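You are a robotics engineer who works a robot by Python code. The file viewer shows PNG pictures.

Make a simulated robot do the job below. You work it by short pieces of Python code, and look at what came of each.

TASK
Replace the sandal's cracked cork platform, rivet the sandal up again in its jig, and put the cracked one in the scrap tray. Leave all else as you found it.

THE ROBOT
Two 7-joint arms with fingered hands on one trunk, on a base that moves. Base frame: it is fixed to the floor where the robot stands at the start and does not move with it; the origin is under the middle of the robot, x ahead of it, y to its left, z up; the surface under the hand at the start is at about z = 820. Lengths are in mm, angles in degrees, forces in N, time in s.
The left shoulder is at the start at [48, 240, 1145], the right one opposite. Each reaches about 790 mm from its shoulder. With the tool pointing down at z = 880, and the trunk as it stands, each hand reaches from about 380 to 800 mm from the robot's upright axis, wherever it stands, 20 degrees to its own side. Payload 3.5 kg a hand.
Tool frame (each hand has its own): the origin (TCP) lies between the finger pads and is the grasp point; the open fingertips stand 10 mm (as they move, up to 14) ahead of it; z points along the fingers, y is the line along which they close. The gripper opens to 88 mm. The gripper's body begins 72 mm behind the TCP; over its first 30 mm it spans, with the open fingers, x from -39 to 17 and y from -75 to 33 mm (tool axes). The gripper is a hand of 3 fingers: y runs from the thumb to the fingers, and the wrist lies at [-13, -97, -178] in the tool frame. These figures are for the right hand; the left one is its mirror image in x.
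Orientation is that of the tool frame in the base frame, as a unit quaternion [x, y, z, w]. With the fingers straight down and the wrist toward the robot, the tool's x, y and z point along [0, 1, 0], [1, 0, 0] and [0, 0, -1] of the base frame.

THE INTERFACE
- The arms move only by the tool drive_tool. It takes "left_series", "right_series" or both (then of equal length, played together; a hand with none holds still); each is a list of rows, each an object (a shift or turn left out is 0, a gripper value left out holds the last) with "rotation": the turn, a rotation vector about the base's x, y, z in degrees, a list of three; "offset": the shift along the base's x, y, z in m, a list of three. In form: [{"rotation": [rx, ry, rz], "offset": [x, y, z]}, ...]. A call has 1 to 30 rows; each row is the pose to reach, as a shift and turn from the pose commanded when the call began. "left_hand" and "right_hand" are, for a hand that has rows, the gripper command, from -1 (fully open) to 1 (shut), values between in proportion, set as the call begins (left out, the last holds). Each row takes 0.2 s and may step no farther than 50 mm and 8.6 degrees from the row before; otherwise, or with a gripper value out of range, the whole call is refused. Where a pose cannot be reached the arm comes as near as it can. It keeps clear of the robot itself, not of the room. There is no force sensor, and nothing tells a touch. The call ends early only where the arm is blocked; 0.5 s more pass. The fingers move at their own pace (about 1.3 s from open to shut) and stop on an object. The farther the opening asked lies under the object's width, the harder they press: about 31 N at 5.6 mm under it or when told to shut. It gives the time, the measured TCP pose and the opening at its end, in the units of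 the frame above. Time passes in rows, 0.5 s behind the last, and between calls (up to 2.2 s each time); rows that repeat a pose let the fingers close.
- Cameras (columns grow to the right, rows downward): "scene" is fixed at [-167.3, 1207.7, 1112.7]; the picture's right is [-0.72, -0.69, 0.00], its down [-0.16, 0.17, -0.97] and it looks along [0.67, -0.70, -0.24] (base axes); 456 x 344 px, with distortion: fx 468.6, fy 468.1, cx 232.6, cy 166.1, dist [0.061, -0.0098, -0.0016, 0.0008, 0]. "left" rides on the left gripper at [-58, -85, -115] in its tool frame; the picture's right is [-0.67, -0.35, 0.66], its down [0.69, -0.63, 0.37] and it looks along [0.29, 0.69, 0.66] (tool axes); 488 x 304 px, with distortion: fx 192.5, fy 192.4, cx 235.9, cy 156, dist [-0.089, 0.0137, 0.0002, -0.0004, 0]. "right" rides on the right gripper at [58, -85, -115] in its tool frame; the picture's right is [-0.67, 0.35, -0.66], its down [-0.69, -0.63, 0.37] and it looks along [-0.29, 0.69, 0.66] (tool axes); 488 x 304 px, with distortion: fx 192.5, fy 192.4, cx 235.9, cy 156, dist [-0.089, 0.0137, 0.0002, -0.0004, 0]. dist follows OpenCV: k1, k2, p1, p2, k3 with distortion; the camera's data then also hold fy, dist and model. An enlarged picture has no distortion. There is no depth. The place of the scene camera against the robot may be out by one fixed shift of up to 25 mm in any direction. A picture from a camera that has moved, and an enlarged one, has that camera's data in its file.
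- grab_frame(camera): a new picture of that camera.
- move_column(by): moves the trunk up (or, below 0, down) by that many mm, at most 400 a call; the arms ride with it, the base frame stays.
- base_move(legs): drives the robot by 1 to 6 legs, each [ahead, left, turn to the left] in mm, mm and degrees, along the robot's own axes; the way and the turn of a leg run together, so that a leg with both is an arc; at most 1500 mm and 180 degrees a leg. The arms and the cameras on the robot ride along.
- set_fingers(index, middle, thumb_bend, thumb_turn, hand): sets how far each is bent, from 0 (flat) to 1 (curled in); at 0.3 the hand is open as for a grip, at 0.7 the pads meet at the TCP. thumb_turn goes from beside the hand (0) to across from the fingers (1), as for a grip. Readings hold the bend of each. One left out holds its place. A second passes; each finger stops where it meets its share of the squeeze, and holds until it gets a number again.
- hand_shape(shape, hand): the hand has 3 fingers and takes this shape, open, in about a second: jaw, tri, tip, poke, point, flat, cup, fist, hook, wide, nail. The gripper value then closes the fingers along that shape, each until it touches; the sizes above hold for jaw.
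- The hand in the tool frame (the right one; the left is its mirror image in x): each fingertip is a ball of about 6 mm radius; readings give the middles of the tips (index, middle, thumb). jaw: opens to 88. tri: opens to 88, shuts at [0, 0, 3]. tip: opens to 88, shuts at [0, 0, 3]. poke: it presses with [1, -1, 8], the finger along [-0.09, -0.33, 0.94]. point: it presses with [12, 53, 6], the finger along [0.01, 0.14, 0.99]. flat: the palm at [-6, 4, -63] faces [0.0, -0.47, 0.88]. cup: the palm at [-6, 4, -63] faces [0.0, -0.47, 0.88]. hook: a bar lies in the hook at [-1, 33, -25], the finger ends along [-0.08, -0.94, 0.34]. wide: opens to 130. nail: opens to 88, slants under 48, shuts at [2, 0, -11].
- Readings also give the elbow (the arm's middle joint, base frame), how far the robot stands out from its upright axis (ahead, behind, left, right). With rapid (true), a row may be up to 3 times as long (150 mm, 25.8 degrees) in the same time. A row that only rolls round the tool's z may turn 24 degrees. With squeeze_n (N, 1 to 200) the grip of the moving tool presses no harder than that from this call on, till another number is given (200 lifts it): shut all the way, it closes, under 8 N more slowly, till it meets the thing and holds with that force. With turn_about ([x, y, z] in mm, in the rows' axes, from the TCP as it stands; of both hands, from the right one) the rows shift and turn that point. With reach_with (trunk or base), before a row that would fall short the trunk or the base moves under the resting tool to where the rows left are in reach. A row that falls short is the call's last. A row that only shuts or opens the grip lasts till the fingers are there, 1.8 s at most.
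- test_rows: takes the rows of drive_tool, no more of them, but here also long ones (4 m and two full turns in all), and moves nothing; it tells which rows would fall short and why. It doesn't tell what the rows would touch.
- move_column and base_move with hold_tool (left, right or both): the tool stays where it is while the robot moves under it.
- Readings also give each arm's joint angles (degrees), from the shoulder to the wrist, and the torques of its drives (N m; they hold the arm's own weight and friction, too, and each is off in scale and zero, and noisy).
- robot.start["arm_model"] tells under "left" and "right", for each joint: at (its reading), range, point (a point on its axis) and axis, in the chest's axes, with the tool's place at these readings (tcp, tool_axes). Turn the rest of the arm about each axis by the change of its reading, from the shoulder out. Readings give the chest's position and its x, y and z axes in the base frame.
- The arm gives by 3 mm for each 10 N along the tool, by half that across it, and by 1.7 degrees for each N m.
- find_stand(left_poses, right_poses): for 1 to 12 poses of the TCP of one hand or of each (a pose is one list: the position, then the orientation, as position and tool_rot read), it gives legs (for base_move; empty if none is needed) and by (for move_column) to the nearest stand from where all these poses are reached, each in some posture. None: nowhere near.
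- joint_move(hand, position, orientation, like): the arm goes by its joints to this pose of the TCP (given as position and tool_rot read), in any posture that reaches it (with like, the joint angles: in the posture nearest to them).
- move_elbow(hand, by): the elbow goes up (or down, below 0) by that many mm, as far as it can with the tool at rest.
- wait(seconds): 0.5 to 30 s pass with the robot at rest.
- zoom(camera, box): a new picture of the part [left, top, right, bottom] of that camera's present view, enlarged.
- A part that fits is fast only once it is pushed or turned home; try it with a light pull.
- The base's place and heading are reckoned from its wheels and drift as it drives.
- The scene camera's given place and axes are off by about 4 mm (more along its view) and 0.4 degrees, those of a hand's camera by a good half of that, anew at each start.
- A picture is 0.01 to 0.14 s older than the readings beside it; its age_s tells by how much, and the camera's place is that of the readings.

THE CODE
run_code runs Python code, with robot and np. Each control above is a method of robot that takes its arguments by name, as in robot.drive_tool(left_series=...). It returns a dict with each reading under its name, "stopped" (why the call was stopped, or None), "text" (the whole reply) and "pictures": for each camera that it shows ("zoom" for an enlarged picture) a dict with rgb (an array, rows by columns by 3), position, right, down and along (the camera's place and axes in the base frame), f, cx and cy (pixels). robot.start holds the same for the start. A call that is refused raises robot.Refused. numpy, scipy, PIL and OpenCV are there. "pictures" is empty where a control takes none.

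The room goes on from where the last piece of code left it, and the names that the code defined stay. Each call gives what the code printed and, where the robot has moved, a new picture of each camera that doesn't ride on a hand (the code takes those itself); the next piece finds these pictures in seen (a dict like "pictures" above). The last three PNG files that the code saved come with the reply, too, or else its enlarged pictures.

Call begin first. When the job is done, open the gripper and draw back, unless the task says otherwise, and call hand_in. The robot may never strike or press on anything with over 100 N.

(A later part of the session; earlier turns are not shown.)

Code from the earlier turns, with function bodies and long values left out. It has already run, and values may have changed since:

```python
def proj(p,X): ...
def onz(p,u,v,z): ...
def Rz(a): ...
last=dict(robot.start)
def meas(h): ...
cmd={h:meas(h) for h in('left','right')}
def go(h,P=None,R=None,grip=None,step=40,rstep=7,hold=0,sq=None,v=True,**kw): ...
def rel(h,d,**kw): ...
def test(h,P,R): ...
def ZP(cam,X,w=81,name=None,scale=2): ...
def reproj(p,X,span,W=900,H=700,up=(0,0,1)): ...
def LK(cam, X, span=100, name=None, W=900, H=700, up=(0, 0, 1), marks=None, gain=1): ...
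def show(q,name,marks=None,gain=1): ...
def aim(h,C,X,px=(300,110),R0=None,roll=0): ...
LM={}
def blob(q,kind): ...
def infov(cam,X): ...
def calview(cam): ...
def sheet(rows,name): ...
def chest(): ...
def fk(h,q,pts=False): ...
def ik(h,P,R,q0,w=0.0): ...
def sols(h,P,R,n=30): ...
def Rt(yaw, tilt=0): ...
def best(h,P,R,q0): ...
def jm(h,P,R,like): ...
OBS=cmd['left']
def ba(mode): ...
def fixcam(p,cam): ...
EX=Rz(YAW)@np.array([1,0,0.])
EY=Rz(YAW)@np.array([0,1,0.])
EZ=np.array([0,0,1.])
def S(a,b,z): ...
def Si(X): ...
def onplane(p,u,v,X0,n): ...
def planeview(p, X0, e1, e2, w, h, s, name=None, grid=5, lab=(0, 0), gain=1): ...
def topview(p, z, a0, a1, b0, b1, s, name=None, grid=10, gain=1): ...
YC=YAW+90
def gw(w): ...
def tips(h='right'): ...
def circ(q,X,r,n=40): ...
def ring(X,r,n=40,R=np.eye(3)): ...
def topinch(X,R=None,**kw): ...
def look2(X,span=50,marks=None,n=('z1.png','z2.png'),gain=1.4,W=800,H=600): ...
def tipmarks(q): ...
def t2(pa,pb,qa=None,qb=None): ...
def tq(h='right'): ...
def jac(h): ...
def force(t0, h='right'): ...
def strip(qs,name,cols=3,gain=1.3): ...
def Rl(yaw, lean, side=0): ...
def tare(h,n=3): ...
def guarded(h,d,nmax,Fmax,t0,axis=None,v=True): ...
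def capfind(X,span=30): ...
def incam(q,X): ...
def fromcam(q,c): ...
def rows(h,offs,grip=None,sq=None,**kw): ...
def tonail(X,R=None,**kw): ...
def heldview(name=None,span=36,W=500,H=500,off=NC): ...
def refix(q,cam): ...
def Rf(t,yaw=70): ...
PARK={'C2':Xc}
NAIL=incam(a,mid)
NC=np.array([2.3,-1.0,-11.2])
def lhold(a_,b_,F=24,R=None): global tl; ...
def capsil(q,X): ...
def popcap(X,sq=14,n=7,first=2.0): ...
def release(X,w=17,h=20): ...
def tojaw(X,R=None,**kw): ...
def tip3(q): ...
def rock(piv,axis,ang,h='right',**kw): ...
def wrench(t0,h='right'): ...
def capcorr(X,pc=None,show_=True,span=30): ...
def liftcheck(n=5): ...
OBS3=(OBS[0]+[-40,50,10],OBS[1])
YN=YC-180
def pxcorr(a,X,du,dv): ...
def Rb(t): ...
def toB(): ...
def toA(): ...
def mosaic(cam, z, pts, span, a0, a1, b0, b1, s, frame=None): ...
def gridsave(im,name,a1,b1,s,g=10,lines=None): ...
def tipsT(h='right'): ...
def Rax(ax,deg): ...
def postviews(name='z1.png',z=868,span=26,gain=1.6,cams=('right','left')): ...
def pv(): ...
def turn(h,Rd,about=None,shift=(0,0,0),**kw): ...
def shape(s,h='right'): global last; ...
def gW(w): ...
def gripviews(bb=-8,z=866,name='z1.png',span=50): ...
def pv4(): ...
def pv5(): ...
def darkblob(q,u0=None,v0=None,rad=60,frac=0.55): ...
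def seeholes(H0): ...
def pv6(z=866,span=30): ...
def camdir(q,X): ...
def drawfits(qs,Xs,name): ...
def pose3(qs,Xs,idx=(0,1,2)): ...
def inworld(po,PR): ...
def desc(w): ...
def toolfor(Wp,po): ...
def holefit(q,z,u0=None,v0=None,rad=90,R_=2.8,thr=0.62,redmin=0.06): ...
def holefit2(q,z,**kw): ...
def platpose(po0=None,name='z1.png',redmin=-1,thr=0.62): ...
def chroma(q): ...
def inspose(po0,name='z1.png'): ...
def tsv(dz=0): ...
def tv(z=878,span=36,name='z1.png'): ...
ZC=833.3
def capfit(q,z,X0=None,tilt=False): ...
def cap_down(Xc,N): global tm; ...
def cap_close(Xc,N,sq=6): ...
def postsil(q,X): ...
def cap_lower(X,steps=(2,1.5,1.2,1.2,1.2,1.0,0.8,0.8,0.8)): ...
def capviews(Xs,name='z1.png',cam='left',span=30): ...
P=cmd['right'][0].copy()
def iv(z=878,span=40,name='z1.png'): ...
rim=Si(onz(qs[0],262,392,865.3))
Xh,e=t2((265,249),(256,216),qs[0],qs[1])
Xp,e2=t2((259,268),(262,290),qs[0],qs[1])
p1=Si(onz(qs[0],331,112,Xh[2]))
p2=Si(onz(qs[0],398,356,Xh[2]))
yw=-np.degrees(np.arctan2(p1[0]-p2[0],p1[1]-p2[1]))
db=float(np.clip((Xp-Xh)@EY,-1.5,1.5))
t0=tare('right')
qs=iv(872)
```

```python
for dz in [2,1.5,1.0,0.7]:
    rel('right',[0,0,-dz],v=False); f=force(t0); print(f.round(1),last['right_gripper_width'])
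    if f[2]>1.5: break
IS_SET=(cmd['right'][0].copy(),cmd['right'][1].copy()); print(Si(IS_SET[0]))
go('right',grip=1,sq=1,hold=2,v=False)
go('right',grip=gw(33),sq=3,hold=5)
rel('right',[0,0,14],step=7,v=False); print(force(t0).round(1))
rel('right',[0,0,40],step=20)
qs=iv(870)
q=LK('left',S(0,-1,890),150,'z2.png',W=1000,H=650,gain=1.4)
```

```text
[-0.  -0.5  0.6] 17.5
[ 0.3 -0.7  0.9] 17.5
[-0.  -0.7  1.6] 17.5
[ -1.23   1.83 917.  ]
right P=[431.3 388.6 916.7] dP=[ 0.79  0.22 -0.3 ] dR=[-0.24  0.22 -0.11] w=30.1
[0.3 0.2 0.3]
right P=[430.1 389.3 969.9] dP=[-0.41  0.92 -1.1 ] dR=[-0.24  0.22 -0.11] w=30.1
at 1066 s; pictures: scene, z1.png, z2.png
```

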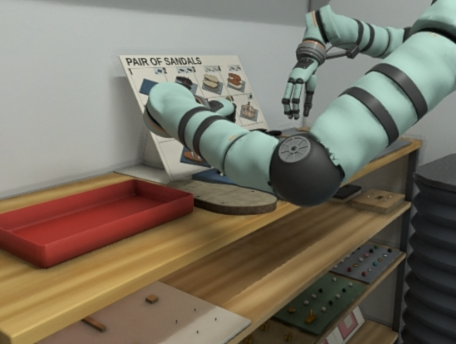

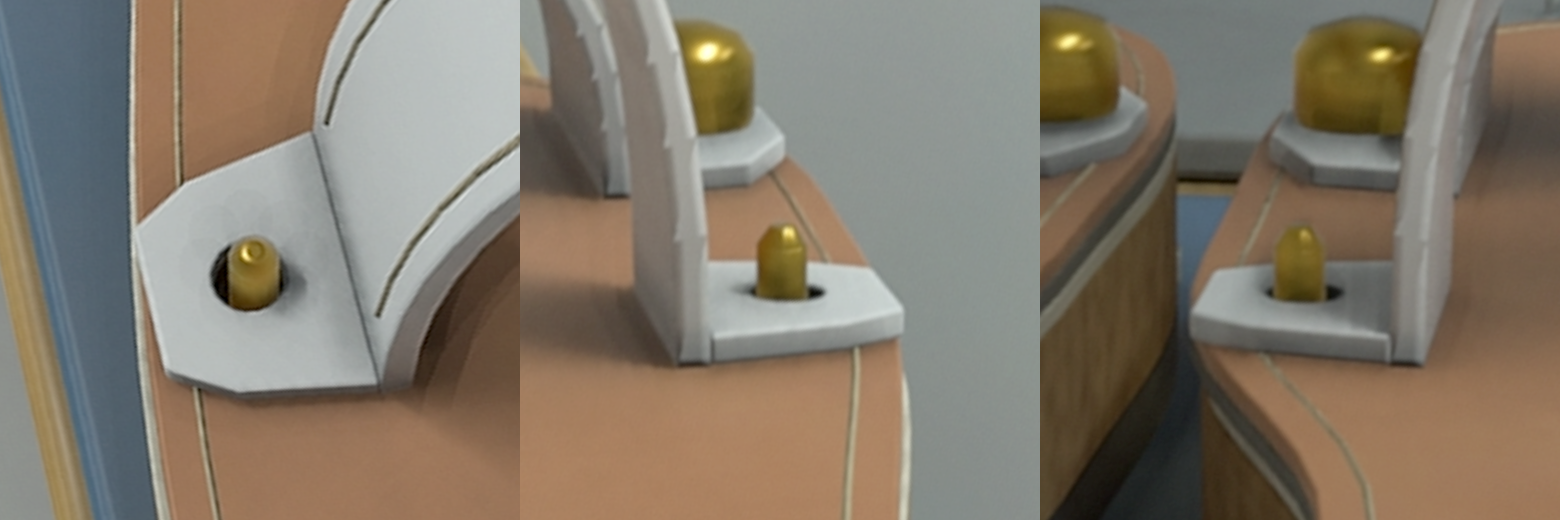

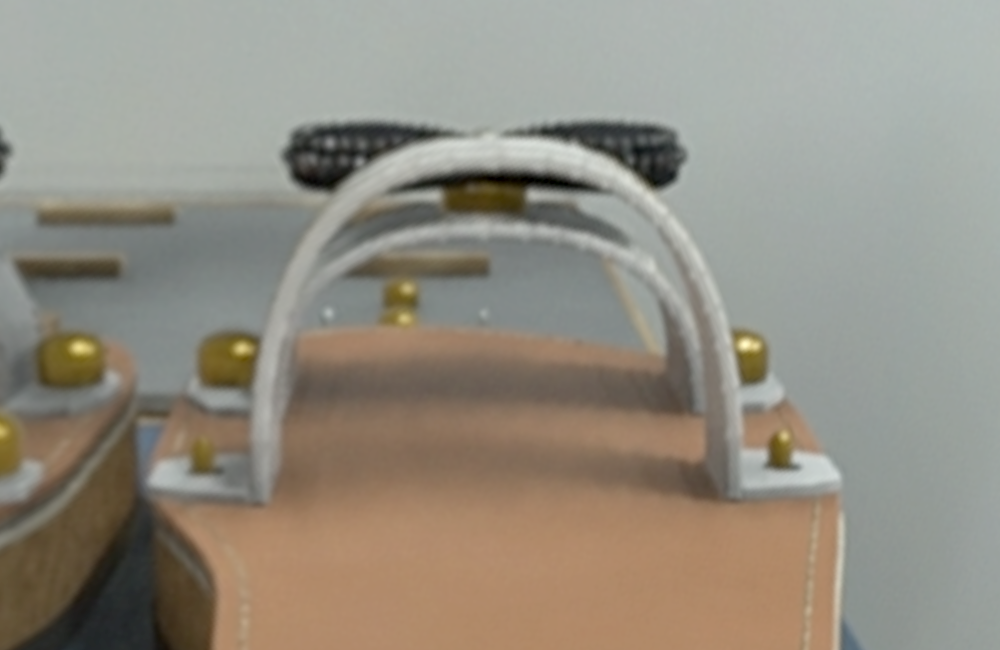

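```python
go('right',S(0,-160,985),step=30,v=False)
RC2=Rt(YC,-2)
go('right',np.array([500,60,930.]),RC2,step=35,v=False)
r_=shape('nail')
go('right',grip=gw(17),sq=20,hold=3,v=False)
tonail(PARK['C2']*[1,1,0]+[0,0,858],RC2,step=25); print(last['right_elbow'])
a=LK('right',PARK['C2']+[0,0,6],50,W=700,H=600); N=fromcam(a,NAIL)
Xc=capfit(a,ZC); print(Xc.round(2),N.round(2))
show(a,'z2.png',[N,capsil(a,Xc)],1.3)
if np.linalg.norm((Xc-PARK['C2'])[:2])<3: Xc,N=cap_down(Xc,N)
```

```text
right P=[495.9  45.9 846.7] dP=[ 0.18  1.06 -0.03] dR=[-0.01  0.18  0.07] w=17.3
[263.8, -166.0, 1060.3]
[494.62  43.54 833.3 ] [494.68  44.35 859.58]
[ 0.  -0.6  1. ]
826.4 [-0.1 -0.7  1.1]
825.4 [-0.3 -0.6  1. ]
824.4 [-0.2 -0.8  1. ]
823.4 [ 0.1 -0.3  0.2]
822.4 [-0.4 -1.1  4. ]
cap-N [0.74 0.25] N z 835.5
at 1079 s; pictures: scene, z2.png, z1.png
```

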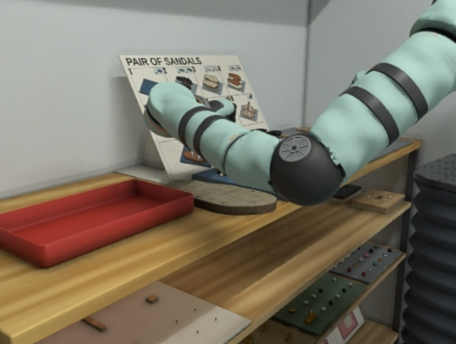

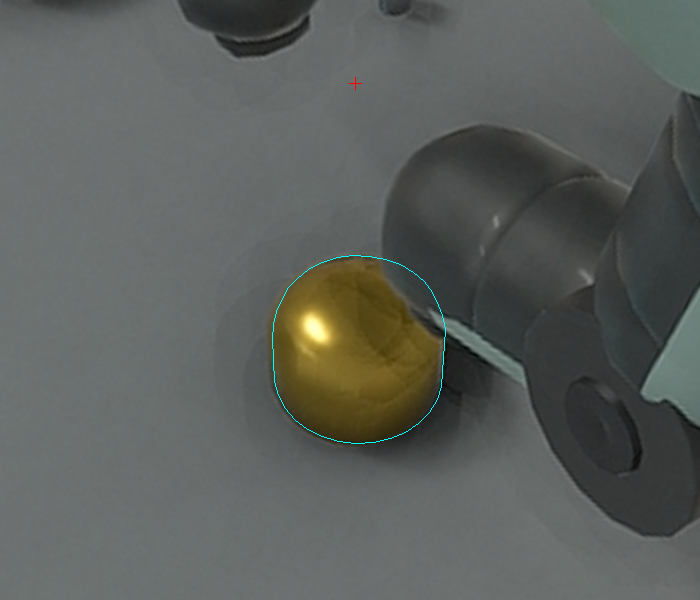

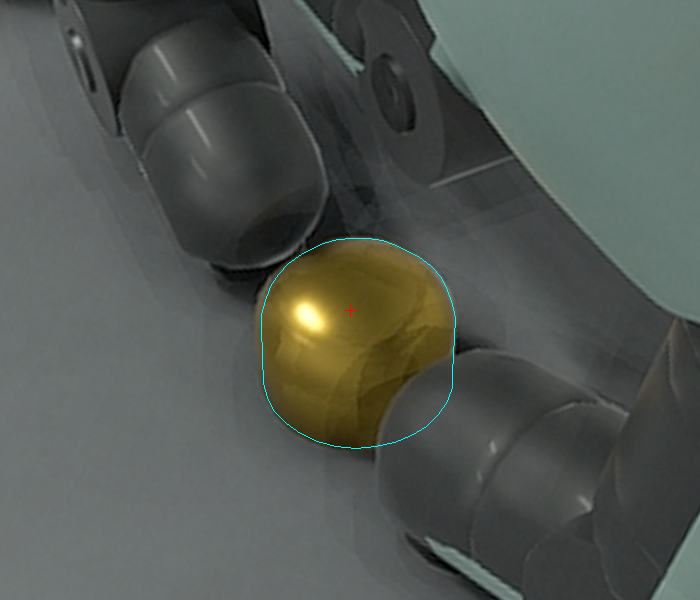

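```python
cap_close(N+(Xc-N)*0.5,N)
```

```text
[ 0.1 -0.4  1.2]
before [-0.04  0.15]
[[2.7, 10.1, -10.9], [1.8, -11.9, -11.9]] [-0.1 -0.4  0.6]
[[2.2, 9.7, -10.0], [1.8, -11.9, -11.9]] [ 0.1  0.  -0.2]
[[2.2, 9.7, -10.0], [1.8, -11.9, -11.9]] [-0.1 -0.7  0.7]
held [-1.07 -0.43]
at 1083 s; pictures: scene, z1.png
```

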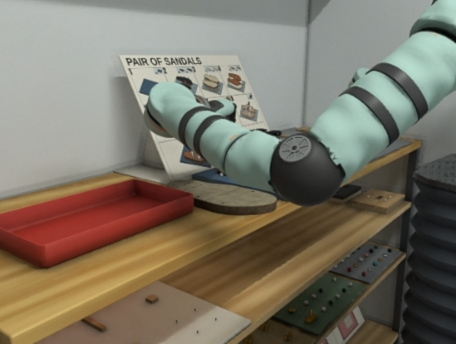

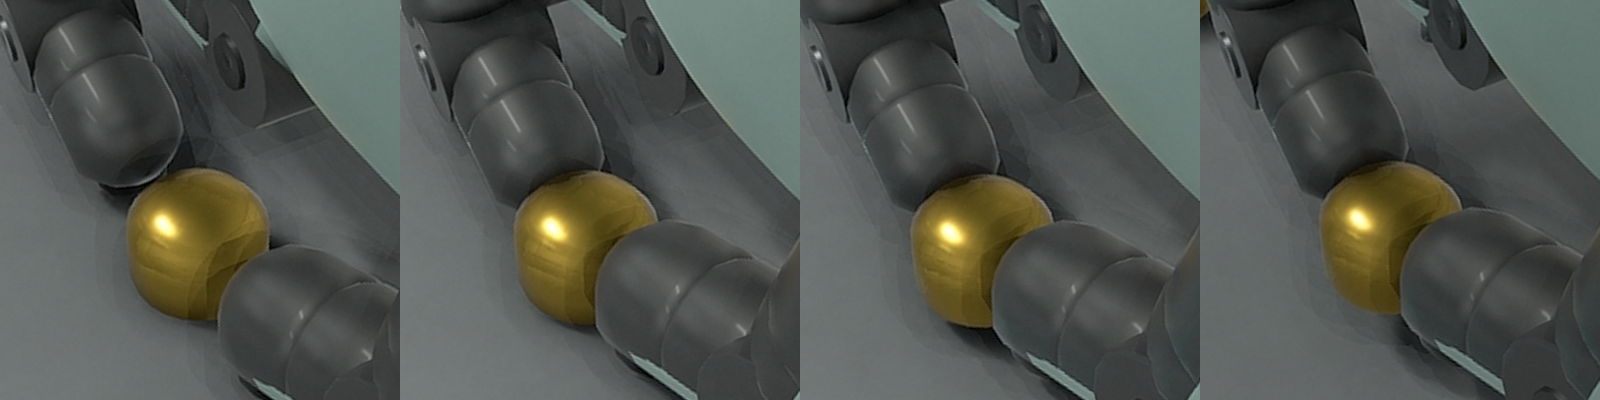

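```python
rel('right',[0,0,110],step=20,v=False)
h1=heldview(W=400,H=400)
tonail(S(50,-160,962),step=25,v=False)
tonail(S(48,-1.2,962),step=22,v=False)
h2=heldview(W=400,H=400)
tonail(S(47,-1.2,924),step=15,v=False); tr=tare('right',2)
for i in range(5):
    rel('right',[0,0,-7],v=False); f=force(tr); print(f.round(1))
    if abs(f).max()>2.2: break
print(last['right_fingertips'][::2])
strip([h1,h2],'s.png',2)
a,b=look2(S(45.3,-1.2,879),44,W=700,H=700,gain=1.5)
```

```text
[ 0.1 -0.1  0.4]
[-0.   0.1  0.3]
[-0.  -0.7  1.1]
[-0.3 -0.5  0.8]
[ 0.1 -0.6  0.7]
[[2.9, 8.9, -10.6], [0.8, -12.5, -11.1]]
at 1094 s; pictures: scene, s.png, z1.png, z2.png
```

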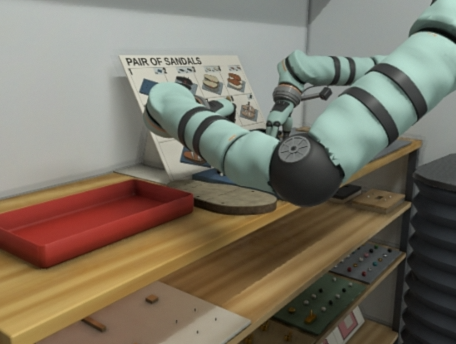

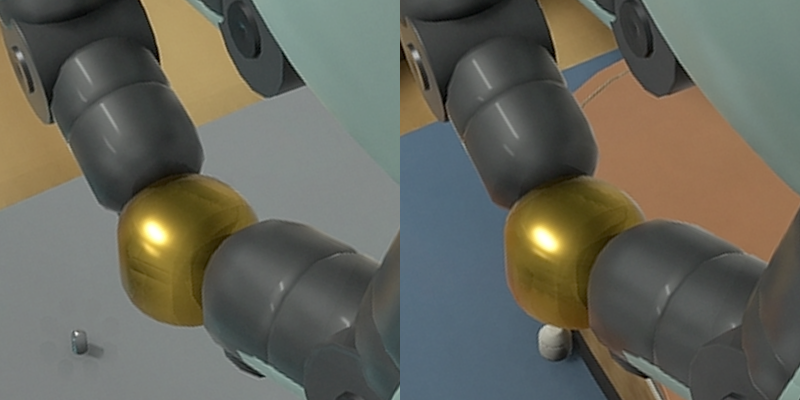

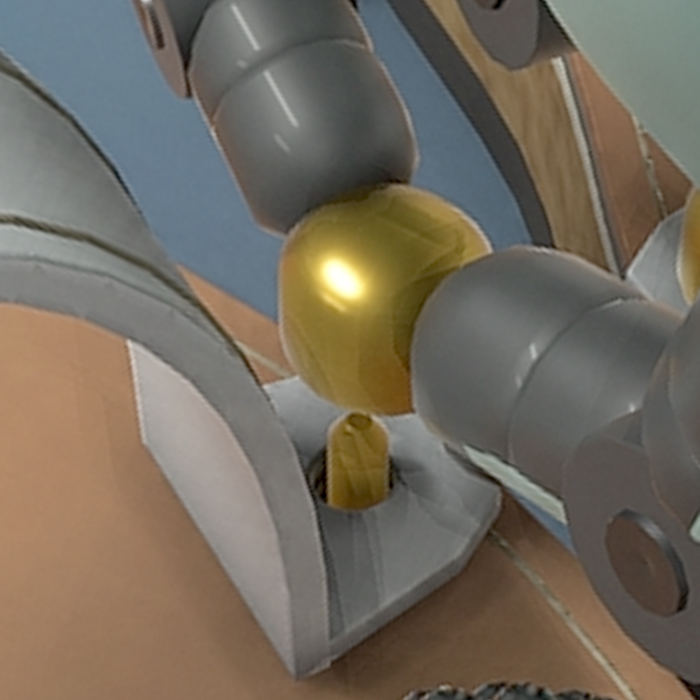

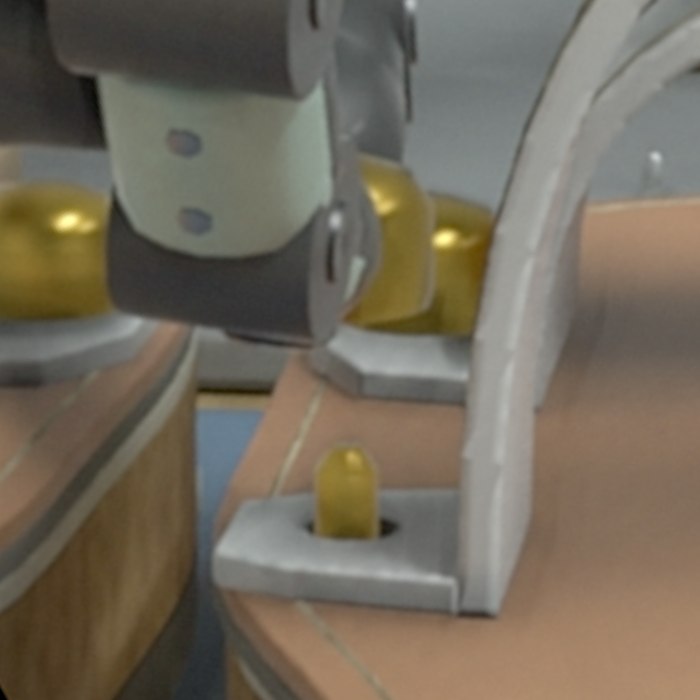

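```python
Xc,e1=t2((385,299),(335,238)); Xp,e2=t2((358,487),(346,528)); print(Si(Xc).round(2),e1,Si(Xp).round(2),e2)
d=Xp-Xc; da=0.5*(d@EX-0.7); db=d@EY; print(d@EX,db)
rel('right',da*EX+db*EY+np.array([0,0,-3]),step=3,v=False); rel('right',[0,0,-3.0],v=False)
a,b=look2(S(45.3,-1.2,876),44,W=700,H=700,gain=1.5)
```

```text
[ 46.47  -3.59 885.62] 0.09621958998089798 [ 45.4   -2.74 866.84] 0.37852280224293666
-1.0716306796896056 0.8530411320127309
at 1096 s; pictures: scene, z1.png, z2.png
```

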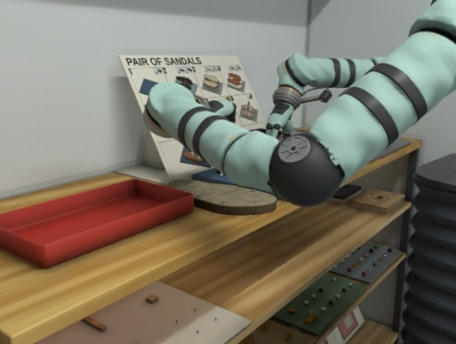

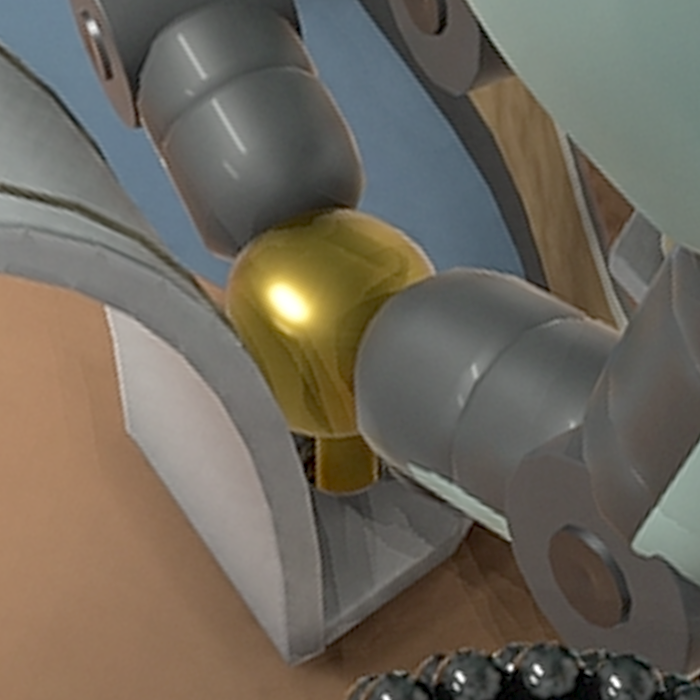

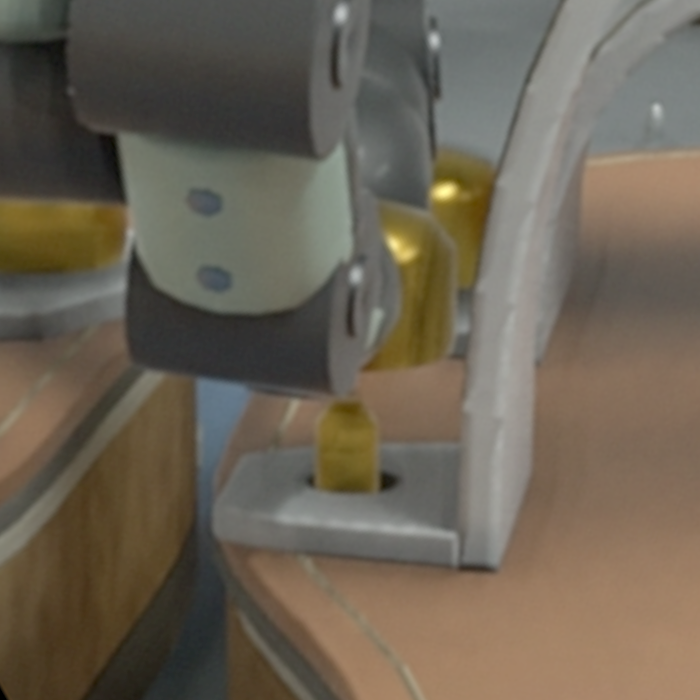

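```python
rel('right',0.2*EX-0.45*EY,v=False)
cap_lower(S(45.3,-1.2,874))
```

```text
2 869.7 [ 0.2 -1.   1.5]
3.5 868.2 [ 0.1 -0.8  1.2]
4.7 867.0 [ 0.3 -0.5  0.8]
5.9 865.8 [ 0.4 -1.1  1.6]
7.1 864.6 [ 0.3 -1.   1.4]
8.1 863.6 [ 0.5 -2.2  1.5]
8.9 862.8 [ 0.  -1.8  1.9]
9.7 862.0 [ 0.6 -1.3  5.6]
at 1100 s; pictures: scene, z1.png, z2.png
```

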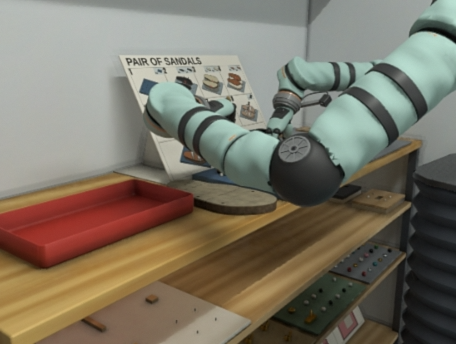

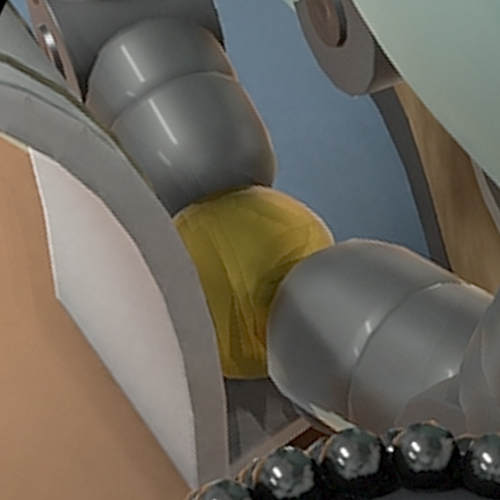

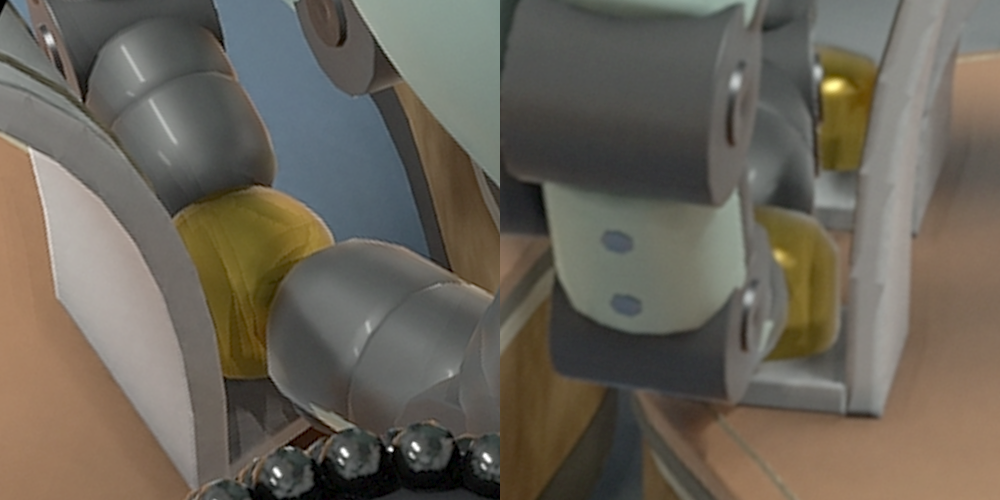

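```python
rel('right',[0,0,1.0],v=False)
q=release(S(45.3,-1.2,873),w=17,h=20)
rel('right',[0,0,80],step=16)
qs=capviews([LM['D1'],S(45.3,-1.2,872),S(47,-61.3,872),S(-44.5,-61.5,872)])
go('left',*OBS3,step=30,v=False)
rel('right',[0,0,40],step=30,v=False)
toA(); print(last['right_joint angles'])
for yw in (70,85,100):
    R=Rz(yw)@Rt(YN,3); X=PARK['C1']*[1,1,0]+[0,0,835]-R@NC
    q_,e=best('right',X,R,np.array([102.7,48.4,-117.3,117.0,-160.0,73.8,-73.2])); print(yw,q_.round(),round(e,1),test('right',X,R).split('\n')[0])
```

```text
[[2.6, 9.9, -9.6], [2.1, -12.5, -10.9]]
[[1.7, 14.9, -10.9], [2.0, -14.5, -11.8]]
right P=[480.7 391.3 961.2] dP=[ 0.89 -1.23 -1.83] dR=[-0.11  0.06  0.18] w=18.6
None right P=[ 432.1  279.4 1081. ] dP=[ 2.1 -0.6  1. ] dR=[0.03 0.16 0.3 ] w=18.6 [135.6, 38.7, -99.7, 113.9, -119.3, 96.0, -89.0]
[135.6, 38.7, -99.7, 113.9, -119.3, 96.0, -89.0]
70 [ 104.   52. -127.  116. -164.   64.  -65.] 0.1 every row is in reach
85 [  87.   63. -106.  116. -164.   59.  -94.] 5.2 right hand would fall short: row 1 (row 1: joint 5 at its end (1 is at the shoulder); short by 24.0 mm and 2.0 degrees; another posture of the arm reaches the last pose; with reach_with the robot looks for a place from which the rows are in reach)
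100 [  70.   67.  -86.  115. -158.   52. -121.] 0.0 every row is in reach
at 1113 s; pictures: scene, s.png, z1.png
```

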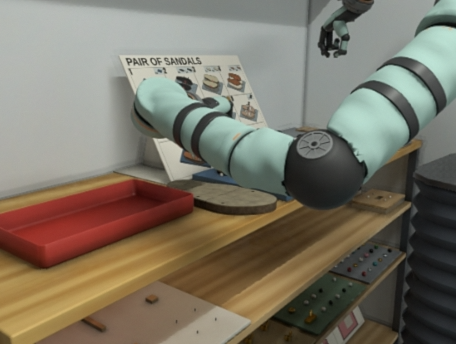

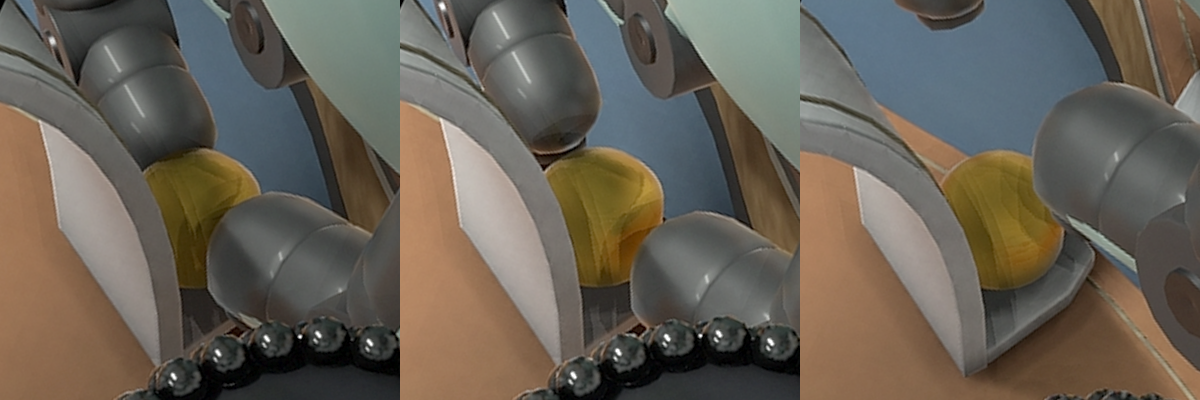

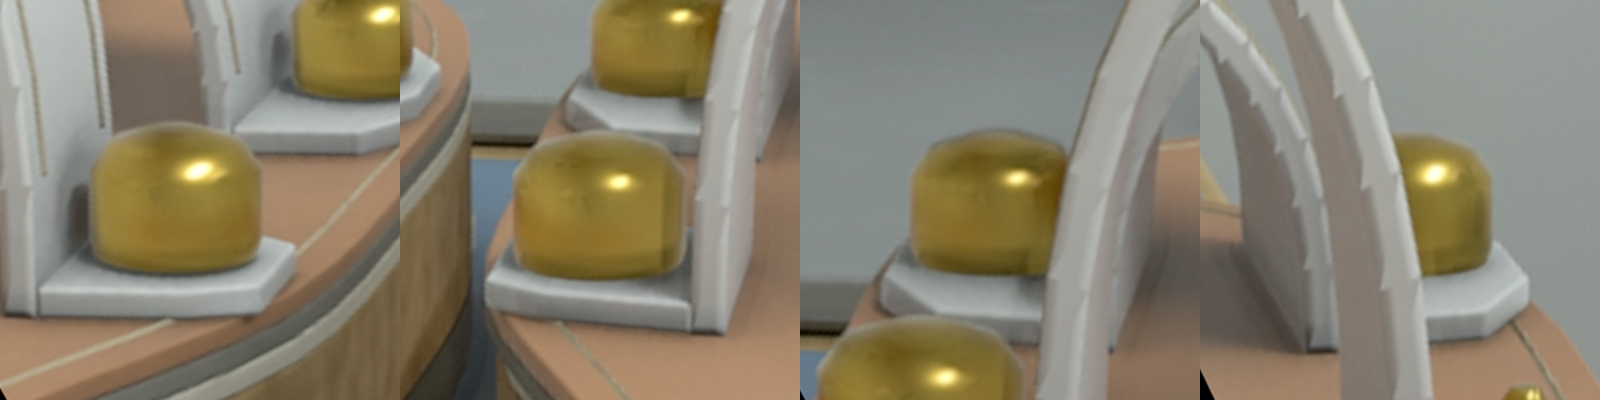

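```python
RC1=Rz(66)@Rt(YN,2)
print(test('right',PARK['C1']*[1,1,0]+[0,0,835]-RC1@NC,RC1).split('\n')[0])
tonail(PARK['C1']*[1,1,0]+[0,0,960],RC1,grip=gw(17),sq=20,step=35)
tonail(PARK['C1']*[1,1,0]+[0,0,858],RC1,step=25); print(last['right_joint angles'],last['right_elbow'],last['stopped'])
a=LK('right',PARK['C1']+[0,0,6],50,W=700,H=600); N=fromcam(a,NAIL)
Xc=capfit(a,ZC); print(Xc.round(2),N.round(2))
show(a,'z2.png',[N,capsil(a,Xc)],1.3)
if np.linalg.norm((Xc-PARK['C1'])[:2])<3 and np.abs(meas('right')[0]-cmd['right'][0]).max()<3: Xc,N=cap_down(Xc,N)
print(last['right_joint angles'])
```

```text
every row is in reach
right P=[489.1  94.2 948.3] dP=[ 0.35 -1.5  -0.43] dR=[-0.1   0.07  0.05] w=18.6
right P=[488.2  94.5 845.6] dP=[-0.55 -1.2  -1.13] dR=[-0.1   0.07  0.05] w=18.6
[101.4, 56.0, -119.2, 118.4, -160.9, 72.3, -74.2] [332.9, -98.7, 1221.2] None
[486.33  97.78 833.3 ] [488.14  96.83 857.85]
[-0.5 -0.5  1.4]
828.2 [-0.5 -0.4  1.1]
827.2 [-0.1 -0.2  0.1]
826.2 [ 0.4 -0.5 -0.8]
825.2 [-0.7 -0.4  1.1]
824.2 [ 0.  -0.  -0.1]
823.2 [-0.6 -0.6  1.3]
822.2 [1.5 0.3 4.7]
cap-N [-0.86 -0.78] N z 835.3
[98.3, 53.8, -119.4, 116.4, -164.0, 72.3, -72.1]
at 1123 s; pictures: scene, z2.png, z1.png
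```

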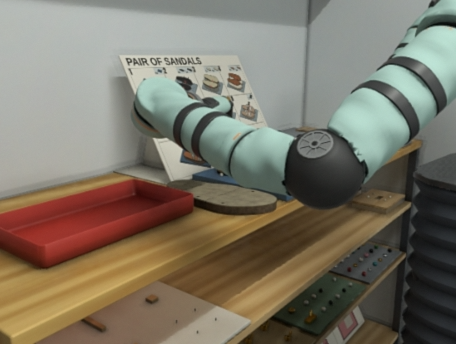

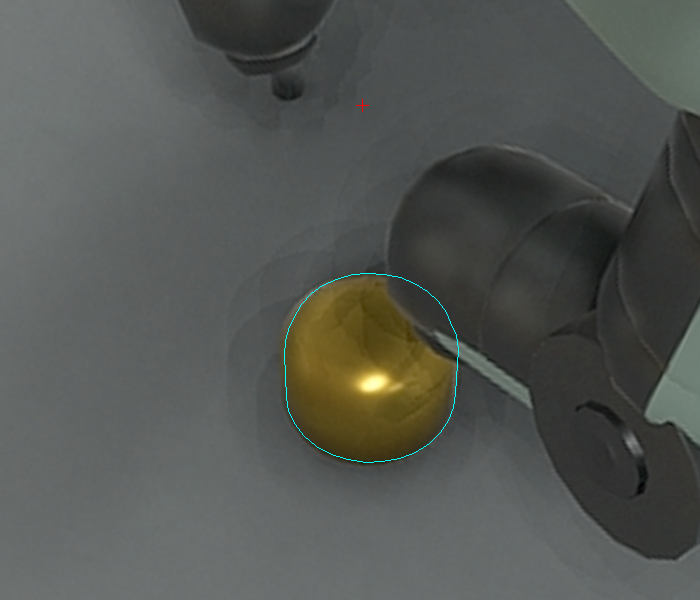

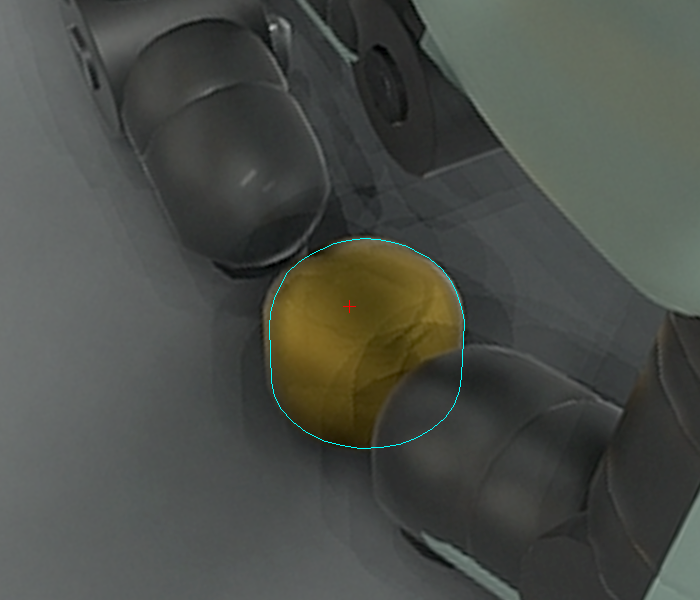

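```python
import inspect
cap_close(N+(Xc-N)*0.7,N)
```

```text
[1.1 0.5 0.4]
before [ 0.91 -0.55]
[[3.4, 10.1, -11.1], [2.1, -12.2, -12.4]] [ 0.2 -0.2  0. ]
[[3.4, 10.1, -11.1], [2.1, -12.2, -12.4]] [ 0.6 -0.2 -1.1]
[[3.4, 10.1, -11.1], [2.1, -12.2, -12.4]] [0.1 0.  0.1]
held [-0.07  0.74]
at 1126 s; pictures: scene, z1.png
```

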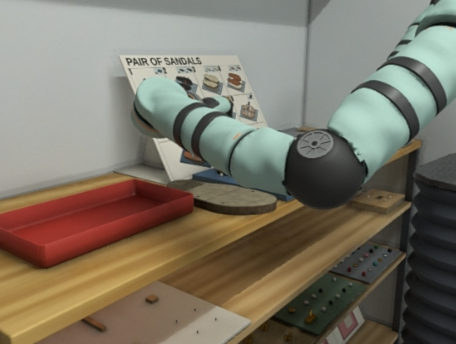

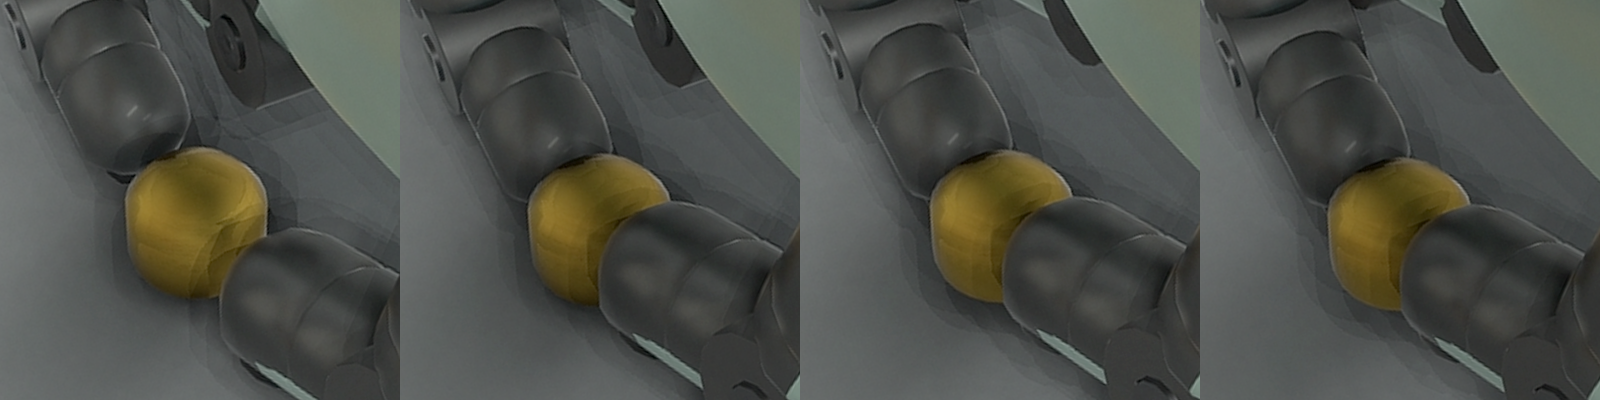

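```python
rel('right',[0,0,115],step=20,v=False); print(last['right_fingertips'][::2])
tonail([450,290,965],Rz(30)@Rt(YN,2),step=22,rstep=5); print(last['right_fingertips'][::2])
tonail(S(-44.5,-1.3,962),Rt(YN,2),step=22,rstep=5); print(last['right_fingertips'][::2])
q1=heldview(W=400,H=400)
fr=robot.grab_frame(camera='left'); 
q2=LK('left',S(-43,-1.3,900),160,W=400,H=400)
q3=LK('right',S(-43,-1.3,900),160,W=400,H=400)
strip([q1,q2,q3],'z1.png',3)
```

```text
[[3.4, 10.1, -11.1], [2.1, -12.2, -12.4]]
right P=[448.4 287.1 953.6] dP=[-0.67 -0.96 -0.13] dR=[ 0.   -0.17 -0.19] w=9.0
[[3.4, 10.1, -11.1], [2.1, -12.2, -12.4]]
right P=[385.5 378.8 951.3] dP=[-0.62 -0.21  0.57] dR=[-0.11 -0.07 -0.05] w=8.8
[[3.4, 10.1, -11.1], [3.5, -11.1, -12.1]]
at 1133 s; pictures: scene, z1.png
```

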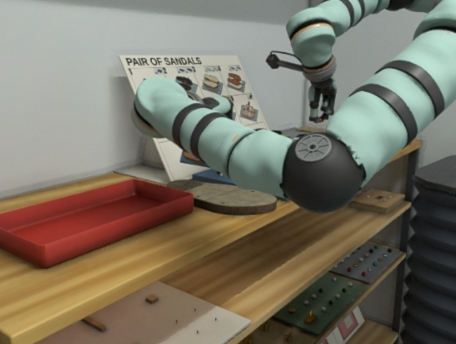

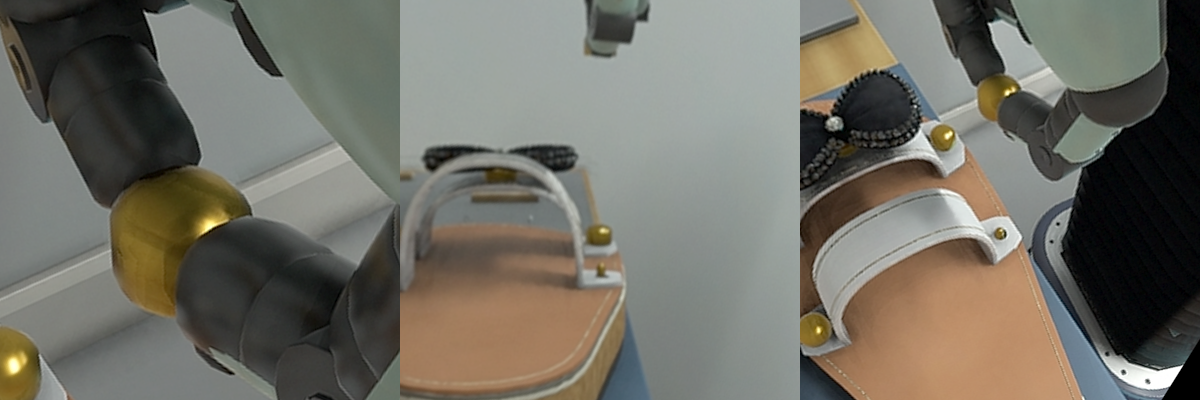

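```python
tonail(S(-46,-1.3,935),step=14,v=False); tr=tare('right',2)
for z in (920,908,898,890):
    tonail(S(-45.5,-1.3,z),step=8,v=False); f=force(tr); print(z,f.round(1),last['right_fingertips'][::2])
    if f[2]>2.5 or abs(f[0])>2.5: break
tr=tare('right',2)
a,b=look2(S(-42.6,-1.3,879),44,W=700,H=700)
```

```text
920 [ 0.2 -0.4  0.6] [[3.4, 10.1, -11.1], [2.4, -12.0, -11.5]]
908 [ 0.3 -0.8  1.6] [[3.4, 10.1, -11.1], [2.4, -12.0, -11.5]]
898 [ 0.4 -0.9  2.1] [[3.4, 10.1, -11.1], [3.3, -11.6, -11.6]]
890 [ 0.3 -0.7  0.4] [[3.4, 10.1, -11.1], [3.3, -11.6, -11.6]]
at 1138 s; pictures: scene, z1.png, z2.png
```

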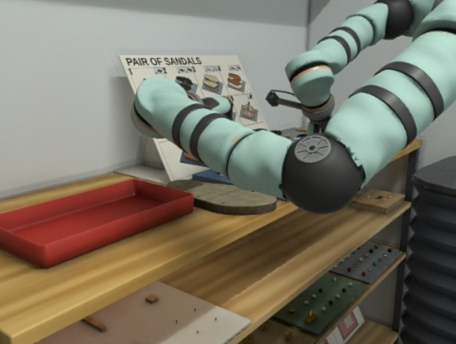

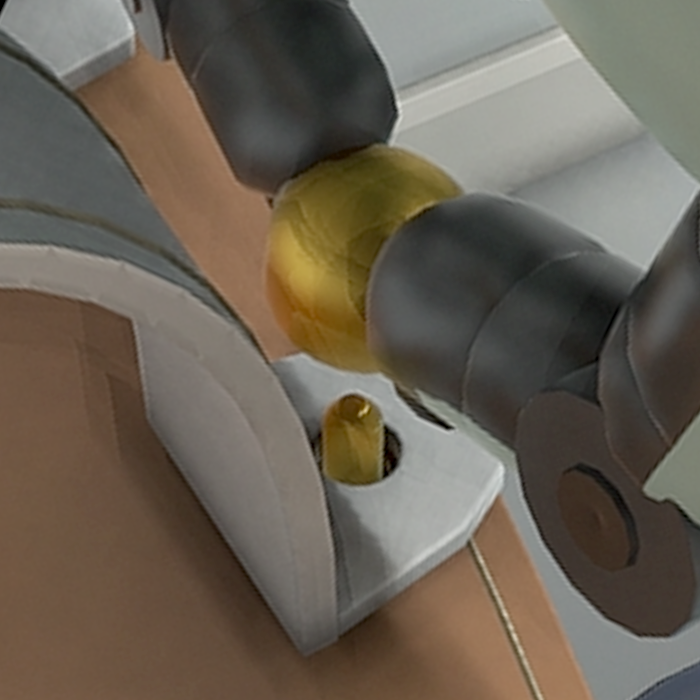

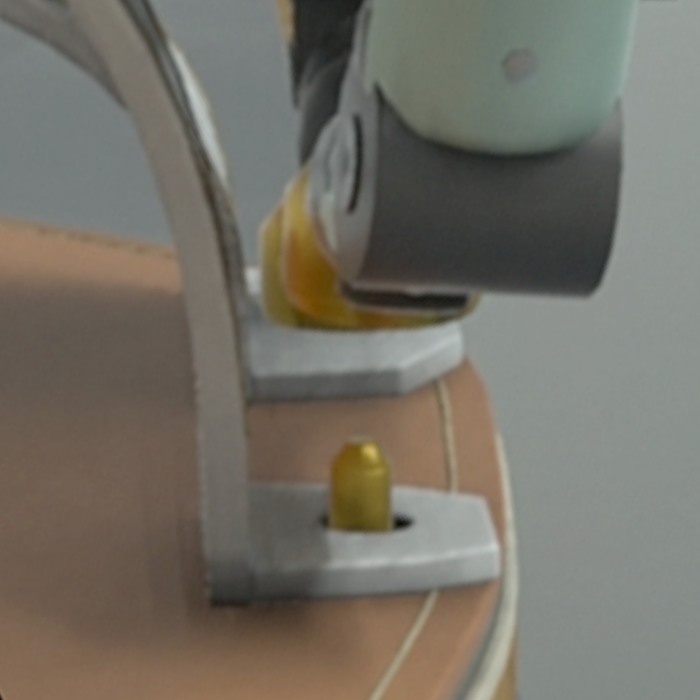

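```python
Xc_,e=t2((372,258),(380,250)); Xp,e2=t2((357,455),(361,521)); Xt,e3=t2((354,404),(361,440))
print(Si(Xc_),e,Si(Xp),e2,Si(Xt),e3)
N=fromcam(a,NAIL); X=capfit(a,N[2]-2.7); print(Si(N),Si(X))
```

```text
[-44.69  -2.47 885.23] 0.156600916885268 [-43.19  -1.23 867.86] 0.10894811516585674 [-43.17  -1.54 873.04] 0.14922523555094153
[-45.6   -1.93 891.28] [-43.73  -0.4  888.58]
at 1138 s; pictures: none, as the robot has not moved
```

```python
for z in (885,886,887,888): print(z,Si(capfit(a,z)), proj(b,capfit(a,z)), proj(b,capfit(a,z)-[0,0,4.35]))
X=capfit(a,886.0)
show(a,'z1.png',[capsil(a,X),postsil(a,Xp)],1.4); show(b,'z2.png',[capsil(b,X),postsil(b,Xp)],1.4)
```

```text
885 [-45.39  -3.52 885.  ] [392.27 248.83] [392.15 316.19]
886 [-44.96  -2.7  886.  ] [386.38 236.02] [386.27 303.61]
887 [-44.45  -1.77 887.  ] [379.05 223.48] [378.97 291.34]
888 [-44.02  -0.91 888.  ] [372.97 210.62] [372.9  278.74]
at 1138 s; pictures: z1.png, z2.png
```

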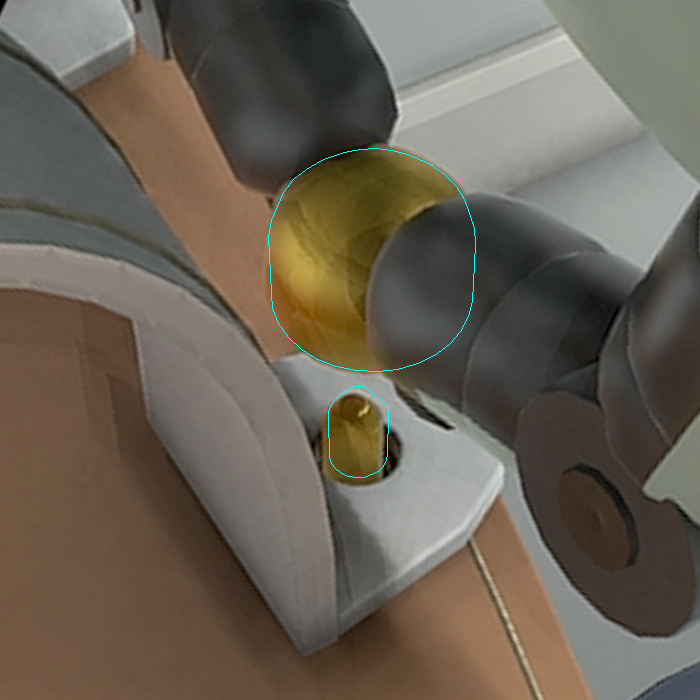

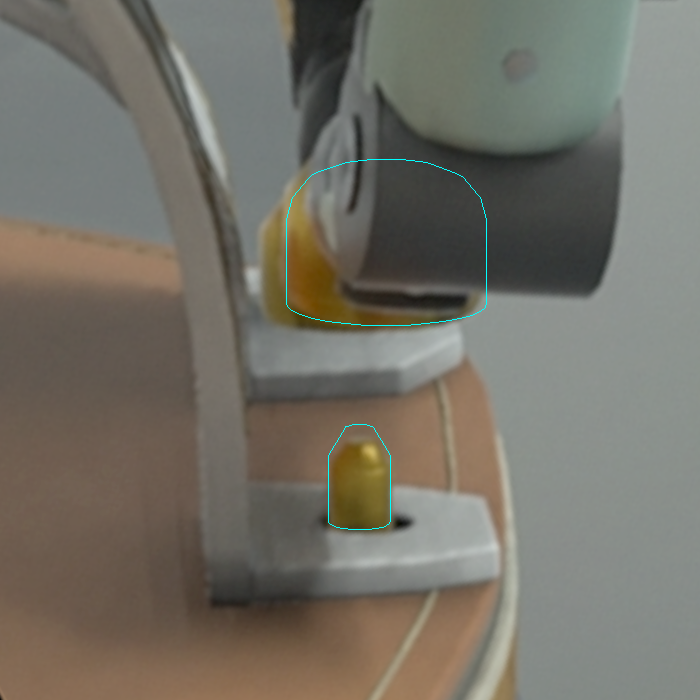

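```python
rel('right',1.5*EX+1.2*EY+np.array([0,0,-5.0]),step=3,v=False); print(force(tr).round(1),last['right_fingertips'][::2])
a,b=look2(S(-42.6,-1.3,877),40,W=700,H=700)
for z in (880,881,882): print(z,Si(capfit(a,z)), proj(b,capfit(a,z)))
X=capfit(a,881.0)
show(a,'z1.png',[capsil(a,X),postsil(a,Xp)],1.4); show(b,'z2.png',[capsil(b,X),postsil(b,Xp)],1.4)
```

```text
[-0.2 -0.5  0.4] [[3.4, 10.1, -11.1], [3.3, -11.6, -11.6]]
880 [-43.46  -1.85 880.  ] [364.48 296.49]
881 [-42.92  -0.95 881.  ] [356.02 282.96]
882 [-42.43  -0.07 882.  ] [348.13 269.22]
at 1139 s; pictures: scene, z1.png, z2.png
```

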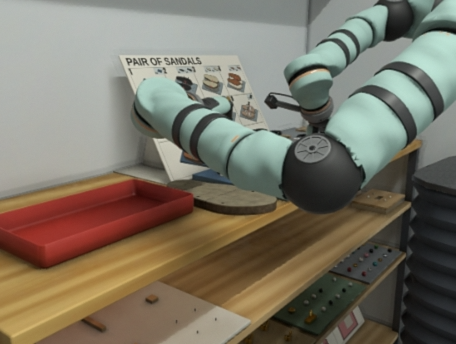

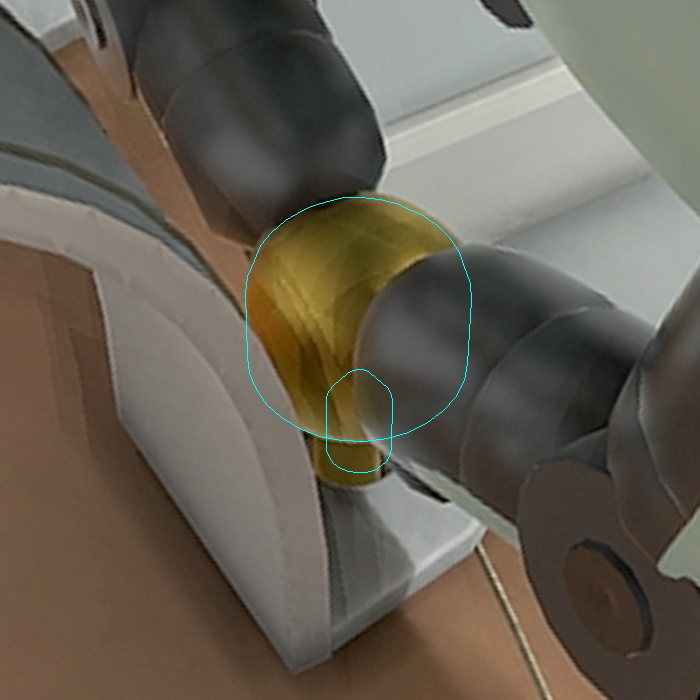

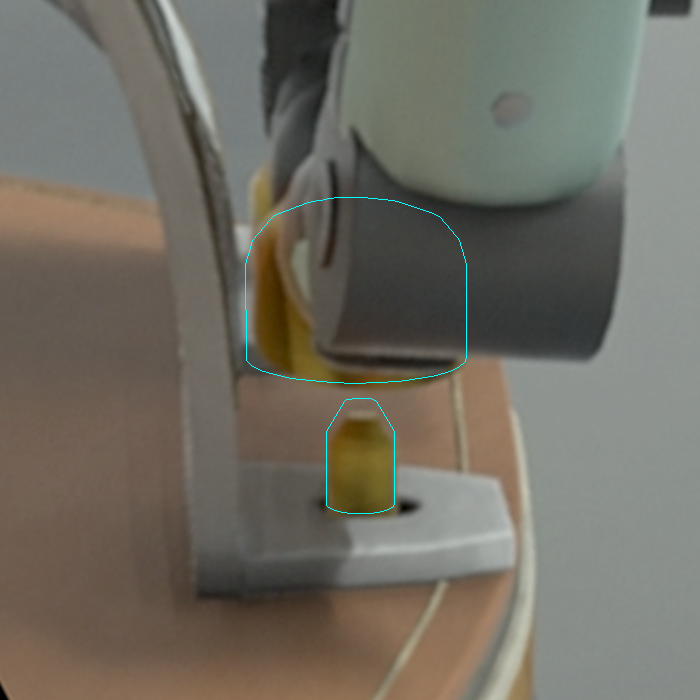

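```python
print(Si(onz(a,349,462,867.5)),Si(onz(a,362,316,880.6)),Si(onz(a,358.5,319,881)))
print(Si(t2((349,462),(361,507))[0]),Si(t2((362,316),(365,289))[0]))
rel('right',0.2*EX+0.4*EY,v=False)
tr=tare('right',2)
cap_lower(S(-42.6,-1.3,874))
```

```text
[-42.25  -0.81 867.5 ] [-42.87  -0.43 880.6 ] [-42.41  -0.03 881.  ]
[-42.75  -0.91 867.6 ] [-43.17  -0.53 880.61]
2 871.7 [-0.5  0.2  1.4]
3.5 870.2 [-0.2  0.2  0.9]
4.7 869.0 [ 0.2 -0.4  0.5]
5.9 867.8 [-0.2  0.1  1.8]
7.1 866.6 [-0.1  0.1  1.1]
8.1 865.6 [-0.4 -0.8  2.2]
8.9 864.8 [ 0.2 -0.6 -0. ]
9.7 864.0 [-0.6 -2.2  3.6]
at 1144 s; pictures: scene, z1.png, z2.png
```

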